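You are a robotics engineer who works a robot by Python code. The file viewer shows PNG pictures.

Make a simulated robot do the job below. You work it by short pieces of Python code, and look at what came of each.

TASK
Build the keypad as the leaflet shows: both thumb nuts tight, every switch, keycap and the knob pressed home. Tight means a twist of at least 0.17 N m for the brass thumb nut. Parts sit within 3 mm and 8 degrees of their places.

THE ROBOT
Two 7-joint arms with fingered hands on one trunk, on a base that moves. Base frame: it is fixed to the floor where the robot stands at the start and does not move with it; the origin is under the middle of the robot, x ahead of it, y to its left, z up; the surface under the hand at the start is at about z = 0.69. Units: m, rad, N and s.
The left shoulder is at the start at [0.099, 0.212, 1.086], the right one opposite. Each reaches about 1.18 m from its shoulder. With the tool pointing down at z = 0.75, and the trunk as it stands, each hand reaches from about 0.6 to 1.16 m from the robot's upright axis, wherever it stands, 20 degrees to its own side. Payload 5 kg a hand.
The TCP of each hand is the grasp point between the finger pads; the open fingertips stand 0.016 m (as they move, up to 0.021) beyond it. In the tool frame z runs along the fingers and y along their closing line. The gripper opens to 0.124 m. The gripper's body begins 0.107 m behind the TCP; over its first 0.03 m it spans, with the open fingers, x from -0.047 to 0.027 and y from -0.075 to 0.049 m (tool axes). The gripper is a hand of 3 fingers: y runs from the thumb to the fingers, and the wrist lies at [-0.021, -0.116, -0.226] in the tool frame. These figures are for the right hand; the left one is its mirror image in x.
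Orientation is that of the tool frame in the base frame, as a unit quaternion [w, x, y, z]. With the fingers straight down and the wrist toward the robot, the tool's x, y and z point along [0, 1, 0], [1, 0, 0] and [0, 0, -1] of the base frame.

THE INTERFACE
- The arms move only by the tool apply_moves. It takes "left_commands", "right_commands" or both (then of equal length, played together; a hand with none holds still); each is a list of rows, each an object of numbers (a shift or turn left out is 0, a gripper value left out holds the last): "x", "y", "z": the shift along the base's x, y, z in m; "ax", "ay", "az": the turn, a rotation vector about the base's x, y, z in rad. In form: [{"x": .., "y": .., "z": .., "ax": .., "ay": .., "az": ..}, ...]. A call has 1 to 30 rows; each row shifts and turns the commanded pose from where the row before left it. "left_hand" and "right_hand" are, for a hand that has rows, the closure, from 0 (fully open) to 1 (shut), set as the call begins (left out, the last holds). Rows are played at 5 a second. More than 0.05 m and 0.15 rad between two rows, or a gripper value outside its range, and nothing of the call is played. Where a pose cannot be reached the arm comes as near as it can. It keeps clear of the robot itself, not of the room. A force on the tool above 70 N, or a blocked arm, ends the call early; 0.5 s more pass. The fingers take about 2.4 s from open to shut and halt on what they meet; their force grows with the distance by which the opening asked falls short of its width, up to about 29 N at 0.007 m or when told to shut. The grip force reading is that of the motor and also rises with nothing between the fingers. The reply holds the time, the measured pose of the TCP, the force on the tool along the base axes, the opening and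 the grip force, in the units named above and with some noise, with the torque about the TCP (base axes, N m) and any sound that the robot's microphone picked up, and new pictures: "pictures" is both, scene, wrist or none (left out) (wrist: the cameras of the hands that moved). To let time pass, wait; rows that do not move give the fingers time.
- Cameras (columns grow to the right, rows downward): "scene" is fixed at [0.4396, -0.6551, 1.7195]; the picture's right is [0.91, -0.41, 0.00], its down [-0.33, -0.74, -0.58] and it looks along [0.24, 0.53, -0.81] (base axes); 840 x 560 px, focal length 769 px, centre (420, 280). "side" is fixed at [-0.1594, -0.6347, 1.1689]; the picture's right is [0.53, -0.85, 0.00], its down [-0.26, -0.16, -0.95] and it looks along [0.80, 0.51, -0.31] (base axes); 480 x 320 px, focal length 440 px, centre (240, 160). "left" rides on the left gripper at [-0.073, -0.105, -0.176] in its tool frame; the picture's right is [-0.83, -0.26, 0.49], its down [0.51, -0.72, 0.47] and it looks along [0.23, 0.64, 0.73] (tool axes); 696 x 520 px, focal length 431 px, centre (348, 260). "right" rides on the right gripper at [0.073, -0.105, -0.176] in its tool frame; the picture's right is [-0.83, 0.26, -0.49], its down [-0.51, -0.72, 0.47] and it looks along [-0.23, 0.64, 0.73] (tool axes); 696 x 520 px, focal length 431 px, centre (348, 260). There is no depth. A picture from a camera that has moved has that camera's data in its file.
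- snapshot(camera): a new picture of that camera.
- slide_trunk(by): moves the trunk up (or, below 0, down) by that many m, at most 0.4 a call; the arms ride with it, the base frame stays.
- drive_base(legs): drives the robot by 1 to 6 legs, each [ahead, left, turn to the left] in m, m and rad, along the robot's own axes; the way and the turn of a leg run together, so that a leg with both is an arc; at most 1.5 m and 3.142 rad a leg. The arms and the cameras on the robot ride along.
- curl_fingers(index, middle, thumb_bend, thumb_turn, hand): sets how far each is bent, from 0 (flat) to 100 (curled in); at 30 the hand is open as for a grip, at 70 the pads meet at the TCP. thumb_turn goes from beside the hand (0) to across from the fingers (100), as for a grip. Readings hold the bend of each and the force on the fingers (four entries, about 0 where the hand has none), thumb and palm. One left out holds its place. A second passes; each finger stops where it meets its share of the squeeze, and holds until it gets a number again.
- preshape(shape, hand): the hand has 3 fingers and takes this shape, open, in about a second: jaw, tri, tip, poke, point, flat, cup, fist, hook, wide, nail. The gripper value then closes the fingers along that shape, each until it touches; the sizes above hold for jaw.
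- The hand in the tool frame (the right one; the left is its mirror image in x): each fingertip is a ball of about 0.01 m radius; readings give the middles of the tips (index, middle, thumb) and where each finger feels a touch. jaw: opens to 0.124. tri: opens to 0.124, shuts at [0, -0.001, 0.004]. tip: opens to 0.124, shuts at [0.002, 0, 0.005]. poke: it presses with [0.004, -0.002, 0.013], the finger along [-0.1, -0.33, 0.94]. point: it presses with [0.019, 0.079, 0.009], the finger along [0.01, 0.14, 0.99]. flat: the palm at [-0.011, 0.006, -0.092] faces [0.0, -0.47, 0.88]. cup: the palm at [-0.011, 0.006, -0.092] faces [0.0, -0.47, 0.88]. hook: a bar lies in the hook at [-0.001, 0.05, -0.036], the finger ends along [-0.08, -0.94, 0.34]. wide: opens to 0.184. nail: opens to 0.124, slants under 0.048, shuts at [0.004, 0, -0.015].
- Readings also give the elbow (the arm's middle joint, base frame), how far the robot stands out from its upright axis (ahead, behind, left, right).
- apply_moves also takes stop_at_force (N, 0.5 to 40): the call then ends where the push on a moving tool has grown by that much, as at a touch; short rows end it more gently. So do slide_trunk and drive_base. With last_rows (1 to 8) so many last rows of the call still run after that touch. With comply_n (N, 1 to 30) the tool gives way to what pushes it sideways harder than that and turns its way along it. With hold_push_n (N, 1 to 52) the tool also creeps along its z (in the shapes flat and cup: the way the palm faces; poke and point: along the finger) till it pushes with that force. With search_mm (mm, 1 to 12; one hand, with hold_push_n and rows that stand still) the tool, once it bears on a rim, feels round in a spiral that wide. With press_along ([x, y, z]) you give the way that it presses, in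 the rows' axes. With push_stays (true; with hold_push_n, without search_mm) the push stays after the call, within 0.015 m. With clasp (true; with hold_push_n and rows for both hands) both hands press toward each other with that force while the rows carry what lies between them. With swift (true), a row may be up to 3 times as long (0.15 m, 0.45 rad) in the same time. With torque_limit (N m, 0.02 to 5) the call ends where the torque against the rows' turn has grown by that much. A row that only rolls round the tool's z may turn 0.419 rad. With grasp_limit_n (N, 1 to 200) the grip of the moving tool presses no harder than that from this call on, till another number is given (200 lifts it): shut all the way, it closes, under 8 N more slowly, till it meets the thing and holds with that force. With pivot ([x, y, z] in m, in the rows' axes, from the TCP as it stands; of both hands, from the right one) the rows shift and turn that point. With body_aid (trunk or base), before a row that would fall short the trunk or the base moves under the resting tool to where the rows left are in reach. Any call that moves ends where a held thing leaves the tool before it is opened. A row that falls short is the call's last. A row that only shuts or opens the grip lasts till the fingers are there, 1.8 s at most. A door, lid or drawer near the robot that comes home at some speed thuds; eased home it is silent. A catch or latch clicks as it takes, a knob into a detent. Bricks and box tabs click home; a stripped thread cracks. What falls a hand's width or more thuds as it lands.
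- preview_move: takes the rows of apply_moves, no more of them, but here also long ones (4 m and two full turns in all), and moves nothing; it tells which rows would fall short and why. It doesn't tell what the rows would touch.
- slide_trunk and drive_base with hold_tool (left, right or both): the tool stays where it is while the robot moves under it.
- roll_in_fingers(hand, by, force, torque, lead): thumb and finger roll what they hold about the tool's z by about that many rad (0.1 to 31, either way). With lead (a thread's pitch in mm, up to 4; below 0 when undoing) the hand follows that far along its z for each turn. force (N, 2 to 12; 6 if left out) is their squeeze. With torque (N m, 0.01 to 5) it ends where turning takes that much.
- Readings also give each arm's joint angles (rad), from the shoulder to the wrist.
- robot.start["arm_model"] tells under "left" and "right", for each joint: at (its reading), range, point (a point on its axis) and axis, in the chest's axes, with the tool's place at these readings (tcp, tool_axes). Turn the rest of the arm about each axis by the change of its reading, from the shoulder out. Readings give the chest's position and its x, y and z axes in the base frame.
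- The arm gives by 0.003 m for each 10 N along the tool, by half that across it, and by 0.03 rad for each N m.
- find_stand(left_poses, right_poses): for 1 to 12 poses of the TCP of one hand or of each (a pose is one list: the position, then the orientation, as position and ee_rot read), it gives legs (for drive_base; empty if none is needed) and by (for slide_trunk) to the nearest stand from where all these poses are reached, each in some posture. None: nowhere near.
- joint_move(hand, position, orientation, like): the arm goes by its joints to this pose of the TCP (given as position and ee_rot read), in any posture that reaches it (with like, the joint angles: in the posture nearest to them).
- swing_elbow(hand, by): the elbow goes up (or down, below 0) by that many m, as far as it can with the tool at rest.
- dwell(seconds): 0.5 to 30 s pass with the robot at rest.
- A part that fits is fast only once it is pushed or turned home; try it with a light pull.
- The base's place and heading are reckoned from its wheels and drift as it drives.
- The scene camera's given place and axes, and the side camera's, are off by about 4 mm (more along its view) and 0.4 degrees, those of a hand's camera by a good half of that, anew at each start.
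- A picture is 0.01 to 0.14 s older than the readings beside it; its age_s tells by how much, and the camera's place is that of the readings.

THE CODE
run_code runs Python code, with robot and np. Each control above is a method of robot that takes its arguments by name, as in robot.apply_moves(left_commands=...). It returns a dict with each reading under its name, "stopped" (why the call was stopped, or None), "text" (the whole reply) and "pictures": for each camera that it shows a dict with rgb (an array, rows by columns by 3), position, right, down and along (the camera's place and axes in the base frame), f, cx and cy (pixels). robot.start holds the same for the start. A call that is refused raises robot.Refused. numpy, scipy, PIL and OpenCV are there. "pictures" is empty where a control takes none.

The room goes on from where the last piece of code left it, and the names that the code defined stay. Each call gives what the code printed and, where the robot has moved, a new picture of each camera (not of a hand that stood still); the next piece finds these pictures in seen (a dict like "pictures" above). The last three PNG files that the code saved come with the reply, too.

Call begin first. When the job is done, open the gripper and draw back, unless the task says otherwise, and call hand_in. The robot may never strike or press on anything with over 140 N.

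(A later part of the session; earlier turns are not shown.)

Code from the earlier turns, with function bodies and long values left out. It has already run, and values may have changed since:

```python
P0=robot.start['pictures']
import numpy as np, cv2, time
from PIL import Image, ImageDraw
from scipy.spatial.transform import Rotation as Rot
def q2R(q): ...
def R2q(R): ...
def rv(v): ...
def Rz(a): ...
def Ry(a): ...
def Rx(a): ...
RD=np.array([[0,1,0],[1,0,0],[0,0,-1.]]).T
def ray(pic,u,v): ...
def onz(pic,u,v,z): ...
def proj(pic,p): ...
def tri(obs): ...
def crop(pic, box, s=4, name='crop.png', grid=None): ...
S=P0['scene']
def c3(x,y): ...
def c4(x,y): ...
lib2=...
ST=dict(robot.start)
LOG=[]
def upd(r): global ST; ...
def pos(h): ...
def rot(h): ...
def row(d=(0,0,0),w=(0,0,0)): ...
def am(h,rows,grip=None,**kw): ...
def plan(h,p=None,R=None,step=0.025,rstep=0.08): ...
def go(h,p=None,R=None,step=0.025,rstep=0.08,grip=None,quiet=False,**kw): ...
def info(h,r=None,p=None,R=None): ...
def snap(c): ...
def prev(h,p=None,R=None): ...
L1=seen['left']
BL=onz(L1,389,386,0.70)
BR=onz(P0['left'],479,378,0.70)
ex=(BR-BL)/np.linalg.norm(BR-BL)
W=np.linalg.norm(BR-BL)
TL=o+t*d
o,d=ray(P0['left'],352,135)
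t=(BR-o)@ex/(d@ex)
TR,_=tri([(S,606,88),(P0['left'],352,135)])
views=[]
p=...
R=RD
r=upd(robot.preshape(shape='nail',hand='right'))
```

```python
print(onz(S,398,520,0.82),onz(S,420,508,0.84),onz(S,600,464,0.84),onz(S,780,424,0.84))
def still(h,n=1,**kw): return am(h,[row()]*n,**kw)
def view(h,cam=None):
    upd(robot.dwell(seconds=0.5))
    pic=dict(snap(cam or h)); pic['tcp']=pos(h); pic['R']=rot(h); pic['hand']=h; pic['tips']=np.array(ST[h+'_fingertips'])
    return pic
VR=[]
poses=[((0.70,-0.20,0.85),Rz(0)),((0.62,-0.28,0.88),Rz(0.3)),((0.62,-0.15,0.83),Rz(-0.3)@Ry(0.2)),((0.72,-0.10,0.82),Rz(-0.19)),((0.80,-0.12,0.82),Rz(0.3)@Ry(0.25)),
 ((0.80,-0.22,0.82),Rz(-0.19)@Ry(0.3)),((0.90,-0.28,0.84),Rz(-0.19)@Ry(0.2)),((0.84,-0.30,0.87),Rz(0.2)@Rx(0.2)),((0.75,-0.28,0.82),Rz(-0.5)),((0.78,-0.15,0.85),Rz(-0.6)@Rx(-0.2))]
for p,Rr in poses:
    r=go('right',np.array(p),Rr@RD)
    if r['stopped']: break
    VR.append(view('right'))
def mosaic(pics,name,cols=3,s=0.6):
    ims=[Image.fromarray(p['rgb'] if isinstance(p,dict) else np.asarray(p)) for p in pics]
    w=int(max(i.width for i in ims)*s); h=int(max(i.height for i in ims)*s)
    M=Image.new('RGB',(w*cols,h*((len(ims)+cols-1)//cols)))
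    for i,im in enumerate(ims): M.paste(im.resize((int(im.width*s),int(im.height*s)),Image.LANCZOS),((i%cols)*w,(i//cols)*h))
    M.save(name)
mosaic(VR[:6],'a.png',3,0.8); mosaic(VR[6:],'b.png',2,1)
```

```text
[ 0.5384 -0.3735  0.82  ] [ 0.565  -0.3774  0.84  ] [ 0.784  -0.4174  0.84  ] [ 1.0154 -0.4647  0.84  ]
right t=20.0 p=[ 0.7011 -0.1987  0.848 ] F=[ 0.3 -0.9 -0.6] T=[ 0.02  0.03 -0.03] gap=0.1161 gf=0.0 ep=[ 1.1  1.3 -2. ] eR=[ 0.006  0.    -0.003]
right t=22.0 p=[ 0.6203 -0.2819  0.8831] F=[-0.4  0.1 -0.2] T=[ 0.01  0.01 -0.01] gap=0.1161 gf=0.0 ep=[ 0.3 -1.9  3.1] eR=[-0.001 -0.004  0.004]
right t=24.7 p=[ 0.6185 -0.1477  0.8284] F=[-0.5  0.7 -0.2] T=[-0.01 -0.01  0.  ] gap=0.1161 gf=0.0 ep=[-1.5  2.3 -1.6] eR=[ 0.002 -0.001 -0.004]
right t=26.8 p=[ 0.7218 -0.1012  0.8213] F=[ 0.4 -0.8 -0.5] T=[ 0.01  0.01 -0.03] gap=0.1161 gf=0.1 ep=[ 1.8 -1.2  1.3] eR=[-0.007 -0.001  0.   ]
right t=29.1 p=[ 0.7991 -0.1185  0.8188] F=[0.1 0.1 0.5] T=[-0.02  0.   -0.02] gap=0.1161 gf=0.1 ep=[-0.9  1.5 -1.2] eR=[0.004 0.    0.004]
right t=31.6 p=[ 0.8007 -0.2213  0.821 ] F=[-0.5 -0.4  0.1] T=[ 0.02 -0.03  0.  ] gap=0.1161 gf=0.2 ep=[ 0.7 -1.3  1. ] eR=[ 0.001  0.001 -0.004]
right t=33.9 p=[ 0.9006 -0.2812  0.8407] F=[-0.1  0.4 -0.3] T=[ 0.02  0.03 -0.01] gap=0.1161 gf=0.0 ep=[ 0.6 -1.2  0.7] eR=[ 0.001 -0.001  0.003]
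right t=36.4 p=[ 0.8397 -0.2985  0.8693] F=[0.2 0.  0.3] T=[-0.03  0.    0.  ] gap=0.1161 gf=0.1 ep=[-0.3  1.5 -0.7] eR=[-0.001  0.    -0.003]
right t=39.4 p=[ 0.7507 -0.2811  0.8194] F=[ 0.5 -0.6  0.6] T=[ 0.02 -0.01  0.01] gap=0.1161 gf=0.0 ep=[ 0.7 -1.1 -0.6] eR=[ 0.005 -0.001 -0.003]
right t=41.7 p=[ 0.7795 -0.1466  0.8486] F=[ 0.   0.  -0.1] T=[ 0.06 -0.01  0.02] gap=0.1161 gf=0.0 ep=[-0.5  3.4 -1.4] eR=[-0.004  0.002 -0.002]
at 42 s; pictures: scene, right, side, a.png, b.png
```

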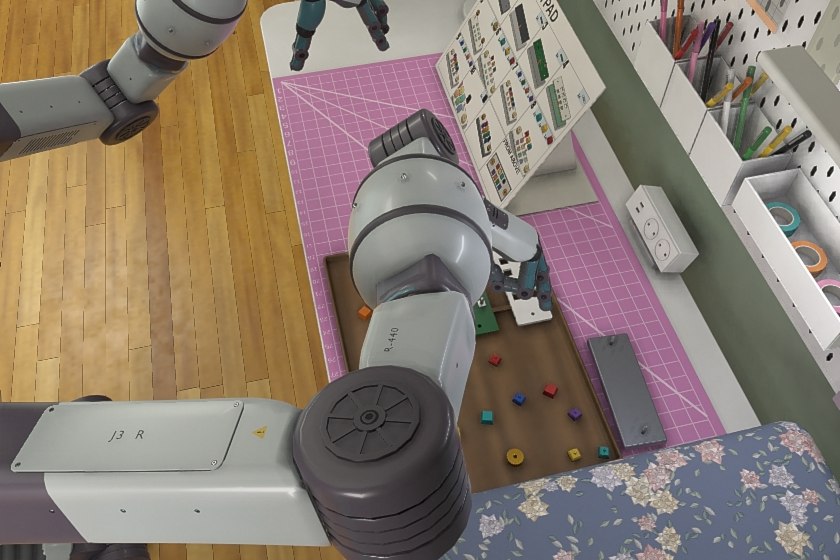

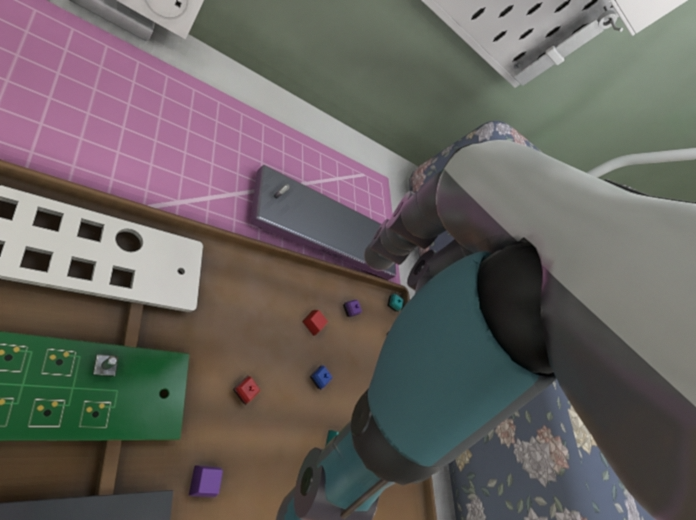

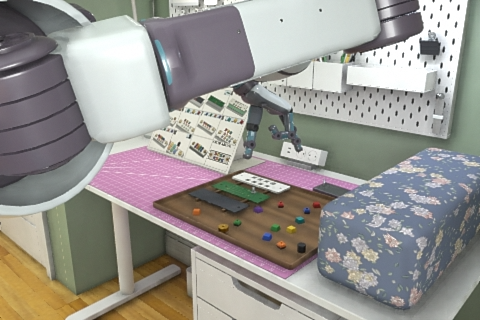

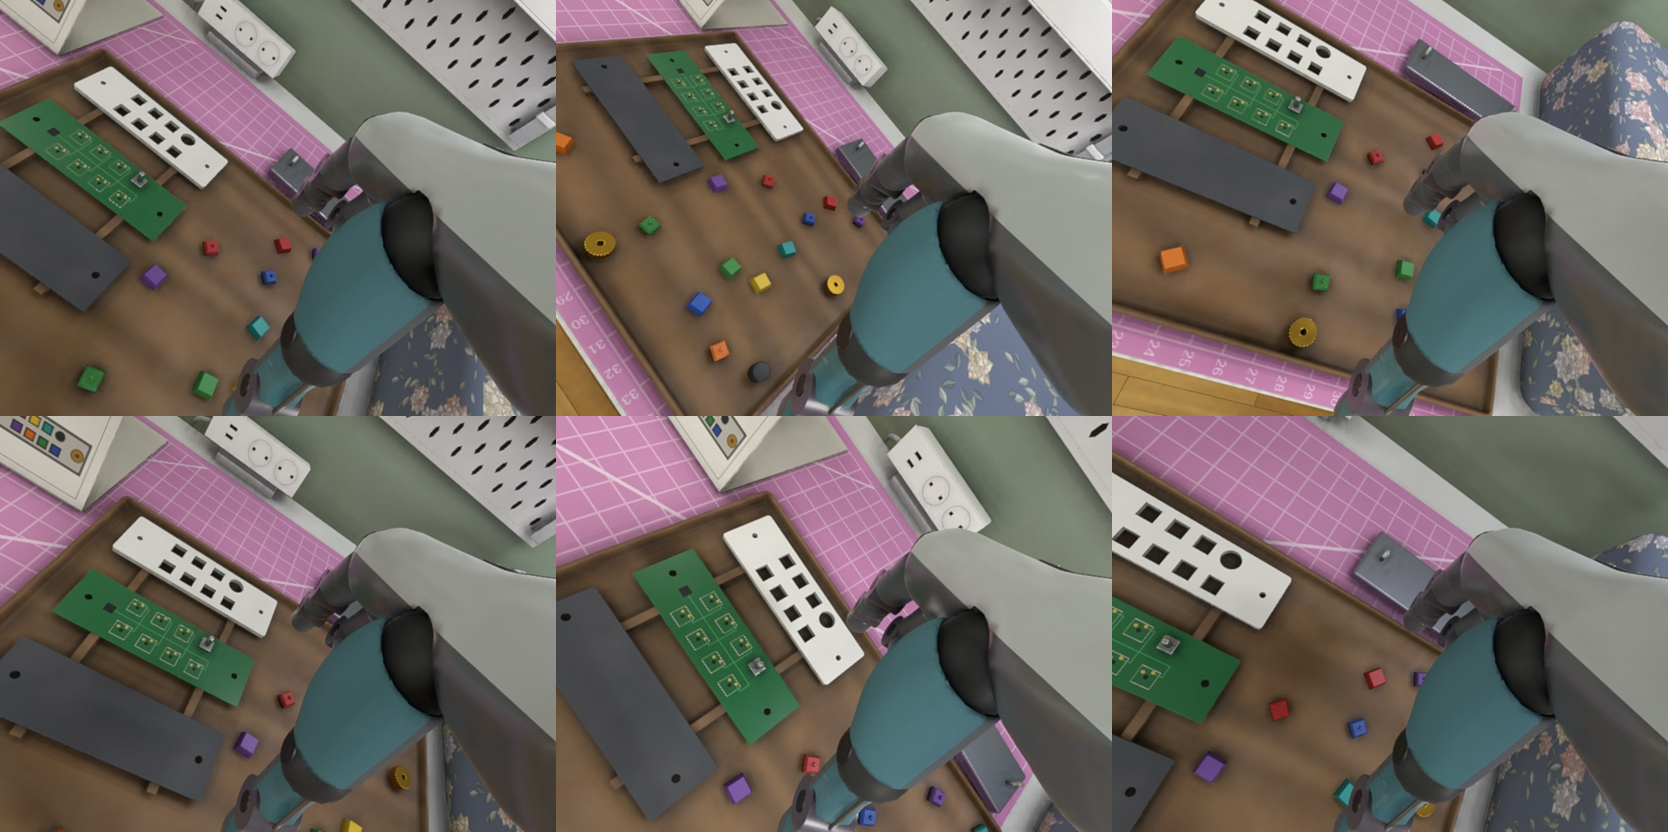

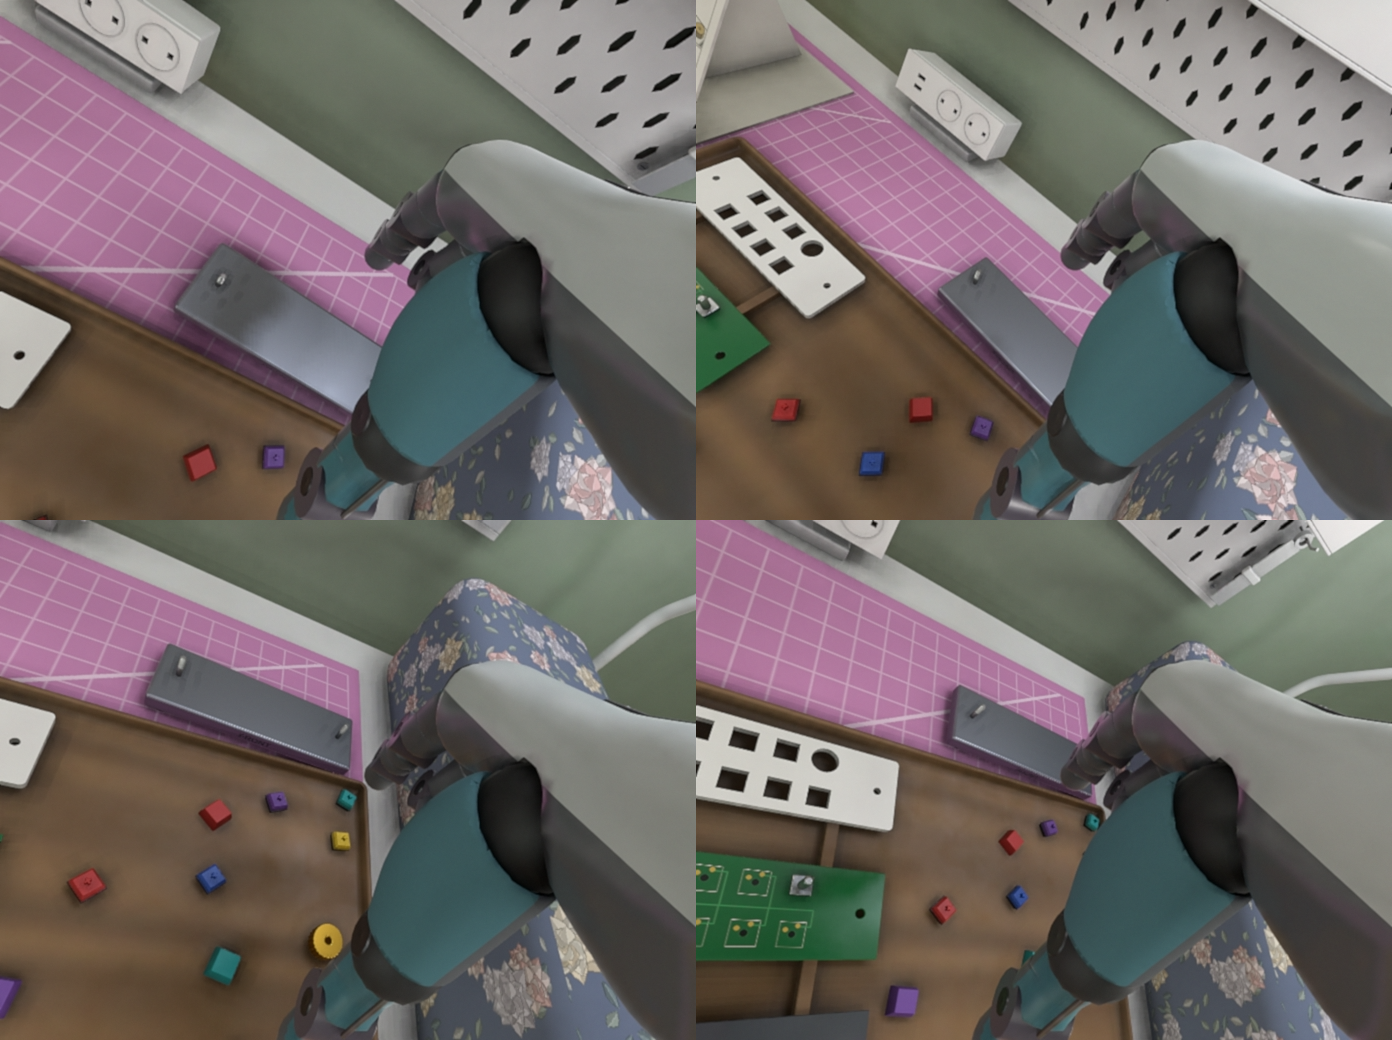

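```python
lib3=r'''
from scipy.optimize import least_squares
from scipy import ndimage as ndi
def gray(pic): return np.asarray(pic['rgb']).astype(float).mean(2)
def darkblob(pic,uv,rad=12,ch=None,maxarea=600):
    g=gray(pic) if ch is None else np.asarray(pic['rgb']).astype(float)[:,:,ch]
    H,W=g.shape; u,v=int(round(uv[0])),int(round(uv[1]))
    if u<rad or v<rad or u>=W-rad or v>=H-rad: return None
    w=g[v-rad:v+rad+1,u-rad:u+rad+1]; gs=ndi.gaussian_filter(w,1)
    yy,xx=np.mgrid[-rad:rad+1,-rad:rad+1]
    j=np.unravel_index(np.argmin(gs+0.04*(xx**2+yy**2)),gs.shape)
    u+=j[1]-rad; v+=j[0]-rad
    if u<rad or v<rad or u>=W-rad or v>=H-rad: return None
    w=g[v-rad:v+rad+1,u-rad:u+rad+1]
    bg=np.median(w); lo=ndi.gaussian_filter(w,0.7)[rad,rad]
    if bg-lo<12: return None
    th=lo+(bg-lo)*0.6
    lab,n=ndi.label(w<th); l=lab[rad,rad]
    if l==0: return None
    m=lab==l
    if m[0].any() or m[-1].any() or m[:,0].any() or m[:,-1].any(): return None
    m=ndi.binary_dilation(m,iterations=2)
    wt=np.clip((bg-w)/(bg-lo)*1.6-0.2,0,1)*m
    return np.array([u+(wt*xx).sum()/wt.sum(), v+(wt*yy).sum()/wt.sum(), wt.sum()])
def camR(pic): 
    M=np.array([pic['right'],pic['down'],pic['along']]).T
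    U,_,Vt=np.linalg.svd(M); return U@Vt
def corr(pic,x):
    q=dict(pic); C=camR(pic)
    q['position']=np.array(pic['position'])+C@x[:3]
    C2=C@rv(x[3:6]); q['right'],q['down'],q['along']=C2[:,0],C2[:,1],C2[:,2]
    if len(x)>6: q['f']=pic['f']*(1+x[6])
    return q
'''
open('lib3.py','w').write(lib3); exec(lib3)
# initial points from two views
def m8(i,x,y): return ((x-556*(i%3))/0.8,(y-416*(i//3))/0.8)
init={'fo1':[(3,15,675),(4,566,617),(1,604,66)],'fo2':[(0,95,274),(3,198,759),(4,676,778)],'pc1':[(0,37,119),(3,89,597),(4,672,573)],'pc2':[(0,159,214),(3,234,676),(4,767,712)],'pl1':[(0,103,83),(3,140,538),(4,755,535)],'pl2':[(0,207,166),(3,261,612),(4,838,658)],'nut1':[(1,600,243),(2,1303,331)],'nut2':[(1,835,285),(3,403,777)]}
X={}
for k,l in init.items():
    X[k],e=tri([(VR[i],*m8(i,x,y)) for i,x,y in l]); print(k,X[k],np.round(e,1).tolist())
def handmask(side):
    m=np.zeros((520,696),np.uint8)
    poly=np.array([(696,190),(600,170),(500,130),(450,140),(400,190),(355,250),(380,300),(350,410),(290,460),(270,520),(420,520),(560,390),(640,520),(696,520)])
    if side=='left': poly[:,0]=696-poly[:,0]
    cv2.fillPoly(m,[poly],1); return m>0
HM={s:handmask(s) for s in ('left','right')}
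obs=[]
for i,pic in enumerate(VR):
    for k in X:
        if k.startswith('nut'): continue
        uv=proj(pic,X[k])
        if not(0<uv[0]<696 and 0<uv[1]<520) or HM['right'][int(uv[1]),int(uv[0])]: continue
        b=darkblob(pic,uv,9)
        if b is not None: obs.append((i,k,b[0],b[1])); 
        print(i,k,uv,b)
```

```text
fo1 [0.7282 0.0529 0.7066] [[0.0, -0.8], [-1.3, 0.1], [0.5, 0.4]]
fo2 [ 0.7022 -0.0921  0.7077] [[0.5, 0.6], [0.7, -0.5], [-1.2, -0.7]]
pc1 [0.8109 0.036  0.7061] [[-0.5, 0.4], [0.2, -0.7], [0.1, 0.1]]
pc2 [ 0.7841 -0.1088  0.7064] [[0.8, 0.3], [0.4, -0.1], [-1.2, -0.8]]
pl1 [0.8977 0.0215 0.7075] [[0.6, 0.2], [-0.2, -0.4], [-0.6, 0.0]]
pl2 [ 0.8691 -0.1242  0.7099] [[0.2, 0.4], [0.4, -0.3], [-0.6, -0.5]]
nut1 [ 0.5877 -0.1226  0.7083] [[-0.8, 0.2], [0.4, -0.6]]
nut2 [ 0.7329 -0.3217  0.7087] [[0.7, -0.5], [-0.5, 0.8]]
0 fo2 [119.2362 343.1212] [119.2674 343.4461  67.1219]
0 pc1 [ 45.757  149.1343] [ 45.2395 148.6015  40.1792]
0 pc2 [199.5325 267.7913] [199.5513 267.1459  32.9956]
0 pl1 [129.3786 103.9696] [128.8368 103.2039  22.313 ]
0 pl2 [258.9275 207.8807] [258.8103 207.3602  19.3899]
1 fo1 [60.4985 82.9254] [59.8592 82.8867 28.0936]
1 fo2 [150.9283 203.7576] [150.1247 204.8969  26.4887]
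1 pc1 [145.6402  74.5037] [144.7517  74.9139  17.7311]
1 pc2 [226.2883 180.2612] [225.7506 180.9341  16.1823]
1 pl1 [213.3872  64.3921] [212.435   64.1369  11.3162]
1 pl2 [286.9112 157.5851] [286.2126 158.1205  11.8179]
2 fo1 [ 16.4459 160.1092] [ 13.4553 160.1127  69.875 ]
2 fo2 [227.4474 250.0363] [226.0333 251.4892  48.7481]
2 pc1 [85.7337 77.4034] [83.3082 77.2952 40.5138]
2 pc2 [265.8301 168.3292] [264.695  168.5317  29.0192]
2 pl1 [138.4719   5.8479] None
2 pl2 [297.5458  96.003 ] [296.5837  96.0236  18.9364]
3 fo1 [ 18.7626 322.942 ] None
3 fo2 [248.1865 428.2682] [248.1646 429.1775  72.2525]
3 pc1 [111.4983 225.5516] [110.451  225.6645  52.4726]
3 pc2 [292.9471 324.9428] [292.7503 324.5392  41.285 ]
3 pl1 [174.7944 152.0647] [174.765  152.2068  26.7794]
3 pl2 [326.677  244.7442] [326.2127 244.5689  19.9921]
4 fo1 [ 11.1605 251.3546] [ 11.7938 251.1466  95.1745]
4 fo2 [148.824  451.7919] [149.6926 452.7681 101.7782]
4 pc1 [145.0942 196.3578] [145.7499 196.1373  58.1067]
4 pc2 [262.5987 369.2449] [263.9955 369.0755  59.8338]
4 pl1 [248.199  148.7718] [248.5425 149.2301  30.3939]
4 pl2 [351.9351 302.0117] [352.8916 301.9159  28.8465]
5 fo2 [ 26.2795 465.0613] [ 22.6075 469.4516 126.689 ]
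5 pc2 [118.366  332.5177] [116.0577 333.7944  76.4655]
5 pl2 [190.0536 222.7984] [188.0323 223.5425  41.3893]
6 pl2 [ 18.1093 354.4548] [ 18.9444 354.9424  73.2201]
7 pc2 [ 22.5577 354.8641] [ 23.8089 355.2483  56.6854]
7 pl1 [ 21.339  177.6735] [ 19.6791 177.6654  25.4642]
7 pl2 [129.7541 284.8892] [130.4958 285.2449  29.2723]
8 pl2 [ 14.3994 218.0741] [ 14.2898 221.2771  60.7099]
9 pc2 [164.2496 392.475 ] [163.6591 393.1525  75.1236]
9 pl2 [181.2829 270.3331] [180.6739 270.8193  35.9452]
at 42 s; pictures: none, as the robot has not moved
```

```python
keys=[k for k in X if not k.startswith('nut')]
def ba(V,obs,keys,X0,usef=False,k1=False):
    def res(x):
        c=x[:7].copy()
        if not usef: c[6]=0
        Ps=x[8:].reshape(-1,3); out=[]
        Vc=[corr(v,c) for v in V]
        for i,k,u,v in obs:
            uv=proj(Vc[i],Ps[keys.index(k)])
            if k1:
                d=(uv-[348,260])/431; uv=[348,260]+d*431*(1+x[7]*(d@d))
            out+=list(uv-[u,v])
        out+=list(x[:3]/0.003*0.2)+list(x[3:6]/0.005*0.2)+[x[6]/0.02*0.2,x[7]*0.2/0.05]
        return np.array(out)
    x0=np.r_[np.zeros(8),np.concatenate([X0[k] for k in keys])]
    s=least_squares(res,x0,loss='soft_l1',f_scale=0.5,x_scale=0.001)
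    return s
for uf,k1 in [(False,False),(True,False),(True,True)]:
    s=ba(VR,obs,keys,X,uf,k1); print(s.x[:8], 'rms',np.sqrt(np.mean(s.fun[:-8]**2)))
    Pp=s.x[8:].reshape(-1,3); print(Pp, [np.linalg.norm(Pp[i]-Pp[i+1]) for i in (0,2,4)])
s=ba(VR,obs,keys,X)
for o,e in zip(obs,s.fun[:-8].reshape(-1,2)): print(o[0],o[1],np.round(e,2),end='; ')
```

```text
[-0.0008 -0.0029 -0.0023 -0.0003  0.0042  0.0039 -0.     -0.    ] rms 0.511672444634175
[[ 0.7303  0.0551  0.7096]
 [ 0.7028 -0.0902  0.7112]
 [ 0.813   0.038   0.7087]
 [ 0.786  -0.1072  0.7086]
 [ 0.8984  0.0224  0.7121]
 [ 0.8713 -0.123   0.7119]] [np.float64(0.147853031274507), np.float64(0.14769808569666198), np.float64(0.14787921467161547)]
[-0.0004 -0.0026 -0.0038  0.0011  0.0031  0.0042  0.0047  0.    ] rms 0.5036653725833841
[[ 0.7302  0.0552  0.7101]
 [ 0.7029 -0.0901  0.7116]
 [ 0.8131  0.0381  0.7091]
 [ 0.7861 -0.1071  0.7089]
 [ 0.8985  0.0225  0.7124]
 [ 0.8714 -0.1229  0.7122]] [np.float64(0.14784033848190503), np.float64(0.14767811196129246), np.float64(0.147838155738284)]
[-0.0006 -0.0027 -0.0035  0.001   0.0036  0.0042  0.004  -0.001 ] rms 0.5051743038438754
[[ 0.7302  0.0552  0.7101]
 [ 0.7029 -0.0901  0.7116]
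 [ 0.8131  0.0381  0.7091]
 [ 0.7861 -0.1071  0.7089]
 [ 0.8984  0.0225  0.7125]
 [ 0.8714 -0.1229  0.7122]] [np.float64(0.14784154092012325), np.float64(0.14766807678900773), np.float64(0.14781130490901248)]
0 fo2 [-0.62  0.35]; 0 pc1 [-0.23  0.51]; 0 pc2 [-0.09  0.63]; 0 pl1 [-0.08  0.54]; 0 pl2 [-0.09  0.73]; 1 fo1 [ 0.16 -0.05]; 1 fo2 [ 0.12 -1.07]; 1 pc1 [ 0.33 -0.22]; 1 pc2 [ 0.43 -0.35]; 1 pl1 [ 0.35 -0.05]; 1 pl2 [ 0.48 -0.01]; 2 fo1 [-0.09  0.07]; 2 fo2 [-0.14 -0.25]; 2 pc1 [-0.2   0.14]; 2 pc2 [-0.41  0.11]; 2 pl2 [-0.53  0.38]; 3 fo2 [ 0.06 -0.18]; 3 pc1 [ 0.16 -0.36]; 3 pc2 [-0.27 -0.04]; 3 pl1 [-0.03 -0.21]; 3 pl2 [-0.2 -0. ]; 4 fo1 [0.01 0.03]; 4 fo2 [-0.5   0.53]; 4 pc1 [0.03 0.06]; 4 pc2 [-0.02 -0.13]; 4 pl1 [ 0.03 -0.1 ]; 4 pl2 [ 0.03 -0.09]; 5 fo2 [ 1.32 -0.25]; 5 pc2 [ 1.78 -0.35]; 5 pl2 [ 1.8  -0.12]; 6 pl2 [-0.02  0.41]; 7 pc2 [-0.36 -0.15]; 7 pl1 [-0.13  0.04]; 7 pl2 [ 0.11 -0.01]; 8 pl2 [-0.7  -2.05]; 9 pc2 [0.3  0.27]; 9 pl2 [0.17 0.1 ];
at 42 s; pictures: none, as the robot has not moved
```

```python
CAL={'right':s.x[:6].copy(),'left':np.zeros(6)}
lib4=r'''
def C(pic): return corr(pic,CAL[pic['hand']])
def ortho(pic,c,yaw=0.,size=(0.1,0.1),res=0.0002,name=None,tick=0.01,marks=(),grid=False,gain=1.0):
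    # image up = local +x (yaw), image left = local +y ; size=(width along y, height along x)
    W=int(round(size[0]/res)); H=int(round(size[1]/res))
    ex=np.array([np.cos(yaw),np.sin(yaw),0]); ey=np.array([-np.sin(yaw),np.cos(yaw),0])
    jj,ii=np.meshgrid(np.arange(W),np.arange(H))
    Pw=np.asarray(c,float)+((H/2-ii)*res)[...,None]*ex+((W/2-jj)*res)[...,None]*ey
    uv=proj(pic,Pw).astype(np.float32)
    a=cv2.remap(np.asarray(pic['rgb']),uv[...,0],uv[...,1],cv2.INTER_CUBIC)
    if gain!=1: a=np.clip(a.astype(float)*gain,0,255).astype(np.uint8)
    im=Image.fromarray(a); d=ImageDraw.Draw(im)
    if tick:
        n=int(size[0]/2/tick)
        for k in range(-n,n+1):
            j=W/2-k*tick/res; d.line([(j,0),(j,8)],fill=(255,255,0)); d.text((j+2,8),'%g'%round(k*tick*1000,1),fill=(255,255,0))
            if grid:
                for m in range(-int(size[1]/2/tick),int(size[1]/2/tick)+1):
                    i=H/2-m*tick/res; d.line([(j-2,i),(j+2,i)],fill=(0,255,255)); d.line([(j,i-2),(j,i+2)],fill=(0,255,255))
        n=int(size[1]/2/tick)
        for k in range(-n,n+1):
            i=H/2-k*tick/res; d.line([(0,i),(8,i)],fill=(255,255,0)); d.text((10,i-5),'%g'%round(k*tick*1000,1),fill=(255,255,0))
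    for m in marks:
        q=np.asarray(m,float)[:2]-np.asarray(c)[:2]; j=W/2-(q@ey[:2])/res; i=H/2-(q@ex[:2])/res
        d.line([(j-6,i),(j+6,i)],fill=(255,0,255)); d.line([(j,i-6),(j,i+6)],fill=(255,0,255))
    if name: im.save(name)
    return im
def stack(ims,name,cols=1):
    w=max(i.width for i in ims); h=max(i.height for i in ims)
    M=Image.new('RGB',(w*cols,h*((len(ims)+cols-1)//cols)))
    for i,im in enumerate(ims): M.paste(im,((i%cols)*w,(i//cols)*h))
    M.save(name)
def mosaic(pics,name,cols=3,s=0.6):
    ims=[Image.fromarray(p['rgb']) for p in pics]
    stack([im.resize((int(im.width*s),int(im.height*s)),Image.LANCZOS) for im in ims],name,cols)
def still(h,n=1,**kw): return am(h,[row()]*n,**kw)
def view(h,wait=0.5):
    if wait: upd(robot.dwell(seconds=wait))
    pic=dict(snap(h)); pic['tcp']=pos(h); pic['R']=rot(h); pic['hand']=h; pic['tips']=np.array(ST[h+'_fingertips'])
    return pic
'''
open('lib4.py','w').write(lib4); exec(lib4)
Pp=s.x[8:].reshape(-1,3); X=dict(zip(keys,Pp))
def frame2(a,b):
    c=(a+b)/2; d=a-b; return c,np.arctan2(d[1],d[0])-np.pi/2
ims=[]
for n,i in (('fo',4),('pc',4),('pl',4)):
    c,y=frame2(X[n+'1'],X[n+'2']); print(n,c,np.degrees(y))
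    ims.append(ortho(C(VR[i]),c,y,(0.22,0.08),0.00016,grid=True))
stack(ims,'a.png')
ims=[ortho(C(VR[i]),(0.935,-0.29,0.712),np.radians(-14.5),(0.22,0.08),0.00016,grid=True) for i in (8,6,2)]
stack(ims,'b.png')
```

```text
fo [ 0.7165 -0.0175  0.7104] -10.688270644692494
pc [ 0.7995 -0.0346  0.7086] -10.561217202550885
pl [ 0.8848 -0.0503  0.712 ] -10.555388376164203
at 42 s; pictures: a.png, b.png
```

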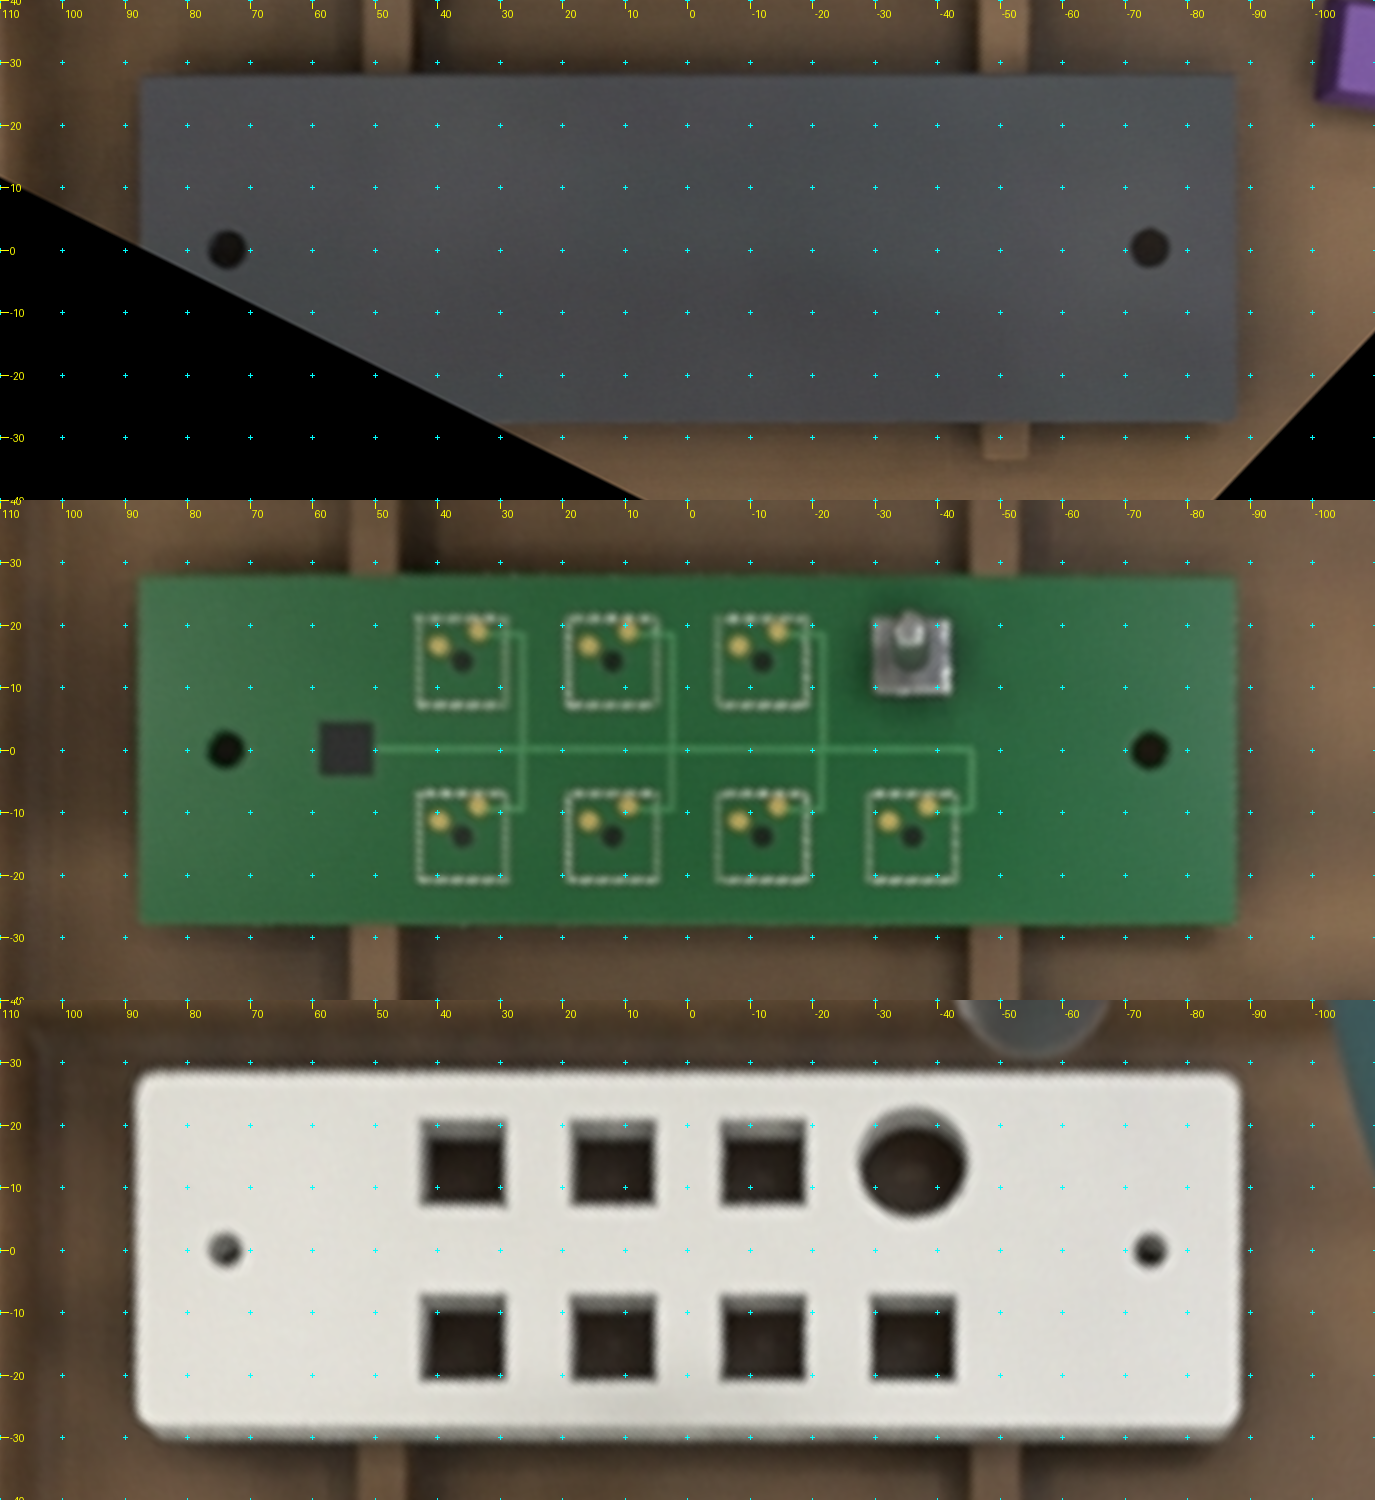

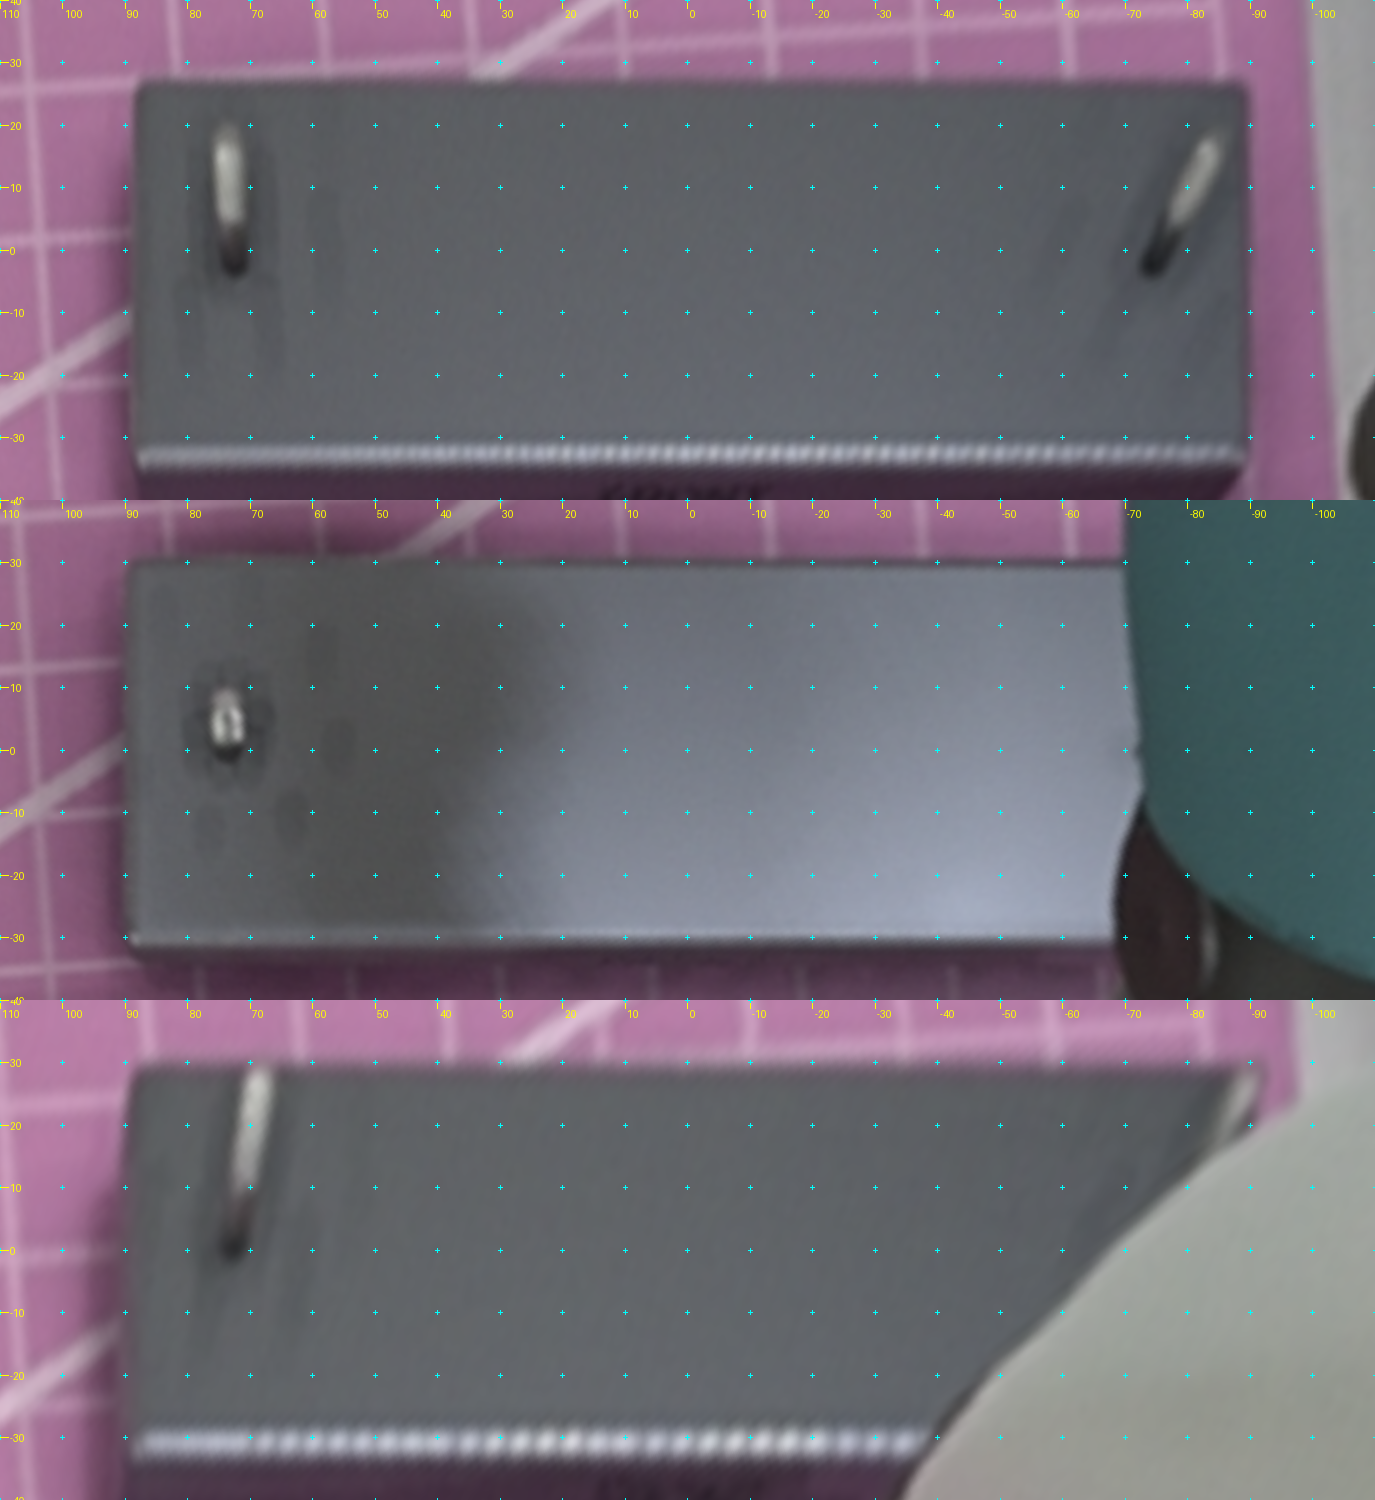

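```python
lib5=r'''
CMD={}
def resync(h): CMD[h]=(pos(h),rot(h))
def am(h,rows,grip=None,**kw):
    a={h+'_commands':rows}
    if grip is not None: a[h+'_hand']=float(grip)
    r=upd(robot.apply_moves(**a,**kw))
    if r['stopped'] or any(k in kw for k in ('hold_push_n','comply_n','search_mm','pivot')) or h not in CMD: resync(h)
    else:
        p,R=CMD[h]
        for w in rows:
            p=p+np.array([w['x'],w['y'],w['z']]); R=rv([w['ax'],w['ay'],w['az']])@R
        CMD[h]=(p,R)
    return r
def plan(h,p=None,R=None,step=0.025,rstep=0.08,meas=False):
    p0,R0=(pos(h),rot(h)) if (meas or h not in CMD) else CMD[h]
    if np.linalg.norm(p0-pos(h))>0.006 or np.linalg.norm(Rot.from_matrix(R0@rot(h).T).as_rotvec())>0.04:
        print('resync',h,p0-pos(h)); resync(h); p0,R0=CMD[h]
    d=np.zeros(3) if p is None else np.asarray(p,float)-p0
    w=np.zeros(3) if R is None else Rot.from_matrix(R@R0.T).as_rotvec()
    n=int(max(1,np.ceil(np.linalg.norm(d)/step),np.ceil(np.linalg.norm(w)/rstep)))
    return [row(d/n,w/n) for i in range(n)]
def fine(h,p,R,n=2,tol=0.00025,rtol=0.003,quiet=False):
    for i in range(n+1):
        upd(robot.dwell(seconds=0.5))
        d=np.asarray(p)-pos(h); w=Rot.from_matrix(R@rot(h).T).as_rotvec()
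        if (np.linalg.norm(d)<tol and np.linalg.norm(w)<rtol) or i==n: break
        if np.linalg.norm(d)>0.01 or np.linalg.norm(w)>0.05: print('fine: too far'); break
        r=am(h,[row(d,w)])
        if r['stopped']: print(r['stopped']); break
    CMD[h]=(np.array(p,float),R) if np.linalg.norm(d)<0.001 else (pos(h),rot(h))
    if not quiet: info(h,None,p,R)
'''
open('lib5.py','w').write(lib5); exec(lib5)
resync('left'); resync('right')
go('right',np.array([0.72,-0.25,0.95]),RD)
go('right',np.array([0.66,-0.52,0.97]),RD)
upd(robot.preshape(shape='fist',hand='left'))
go('left',np.array([0.68,0.0,0.90]),RD)
VL=[view('left')]
poses=[((0.72,-0.02,0.82),Rz(-0.19)),((0.78,0.0,0.82),Rz(-0.5)@Ry(0.25)),((0.80,-0.08,0.80),Rz(-0.8)),((0.88,-0.12,0.80),Rz(-0.6)@Ry(0.2)),((0.86,-0.22,0.80),Rz(-0.3)@Ry(0.1)),((0.76,-0.20,0.80),Rz(-0.3)@Ry(0.3)),((0.64,-0.17,0.81),Rz(-0.3)@Ry(0.3)),((0.62,-0.05,0.82),Rz(-0.6)@Ry(0.1))]
for p,Rr in poses:
    r=go('left',np.array(p),Rr@RD)
    if r['stopped']: break
    VL.append(view('left'))
mosaic(VL,'a.png',3,0.8)
```

```text
right t=46.5 p=[ 0.7212 -0.2536  0.9549] F=[ 0.7  1.  -0.6] T=[0.03 0.05 0.02] gap=0.1161 gf=0.0 ep=[ 1.2 -3.6  4.9] eR=[ 0.004 -0.001  0.004]
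resync right [-0.0012  0.0036 -0.0049]
right t=49.1 p=[ 0.6596 -0.5174  0.9693] F=[0.4 0.2 0.1] T=[ 0.02  0.01 -0.02] gap=0.1161 gf=0.2 ep=[-0.4  2.6 -0.7] eR=[ 0.004 -0.001  0.004]
left t=54.2 p=[ 0.6825 -0.0015  0.9005] F=[-0.4 -0.6  0.3] T=[-0.06 -0.01  0.01] gap=0.0000 gf=0.1 ep=[ 2.5 -1.5  0.5] eR=[0.    0.003 0.   ]
left t=56.0 p=[ 0.7246 -0.0182  0.8199] F=[-0.2 -0.6 -0.2] T=[ 0.02  0.   -0.01] gap=0.0000 gf=0.0 ep=[ 4.6  1.8 -0.1] eR=[0.002 0.001 0.   ]
left t=58.0 p=[ 0.782  -0.0011  0.8216] F=[ 0.1 -0.7  0.6] T=[-0.01 -0.05 -0.02] gap=0.0000 gf=0.0 ep=[ 2.  -1.1  1.6] eR=[ 0.001  0.001 -0.001]
left t=60.0 p=[ 0.802  -0.0807  0.8006] F=[-0.2  0.1  0.2] T=[ 0.   -0.02  0.02] gap=0.0000 gf=0.0 ep=[ 2.  -0.7  0.6] eR=[ 0.003 -0.003 -0.002]
left t=61.8 p=[ 0.8857 -0.1213  0.7996] F=[-0.4  0.2 -0.1] T=[ 0.02 -0.02  0.  ] gap=0.0000 gf=0.0 ep=[ 5.7 -1.3 -0.4] eR=[0.005 0.003 0.004]
left t=63.8 p=[ 0.8641 -0.2217  0.8007] F=[-0.1 -0.3  0.2] T=[-0.01  0.01  0.01] gap=0.0000 gf=0.1 ep=[ 4.1 -1.7  0.7] eR=[-0.     0.003 -0.001]
left t=65.9 p=[ 0.762  -0.1993  0.8022] F=[-1.1  0.8 -0.3] T=[0.   0.01 0.  ] gap=0.0000 gf=0.0 ep=[2.  0.7 2.2] eR=[ 0.004  0.001 -0.   ]
left t=68.1 p=[ 0.6432 -0.1694  0.8123] F=[-0.5 -0.7 -0.3] T=[0.   0.01 0.  ] gap=0.0000 gf=0.1 ep=[3.2 0.6 2.3] eR=[ 0.003 -0.002 -0.001]
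left t=70.2 p=[ 0.624  -0.0515  0.8213] F=[-0.2 -0.1 -1. ] T=[0.04 0.01 0.02] gap=0.0000 gf=0.1 ep=[ 4.  -1.5  1.3] eR=[ 0.003  0.001 -0.002]
at 71 s; pictures: scene, right, left, side, a.png
```

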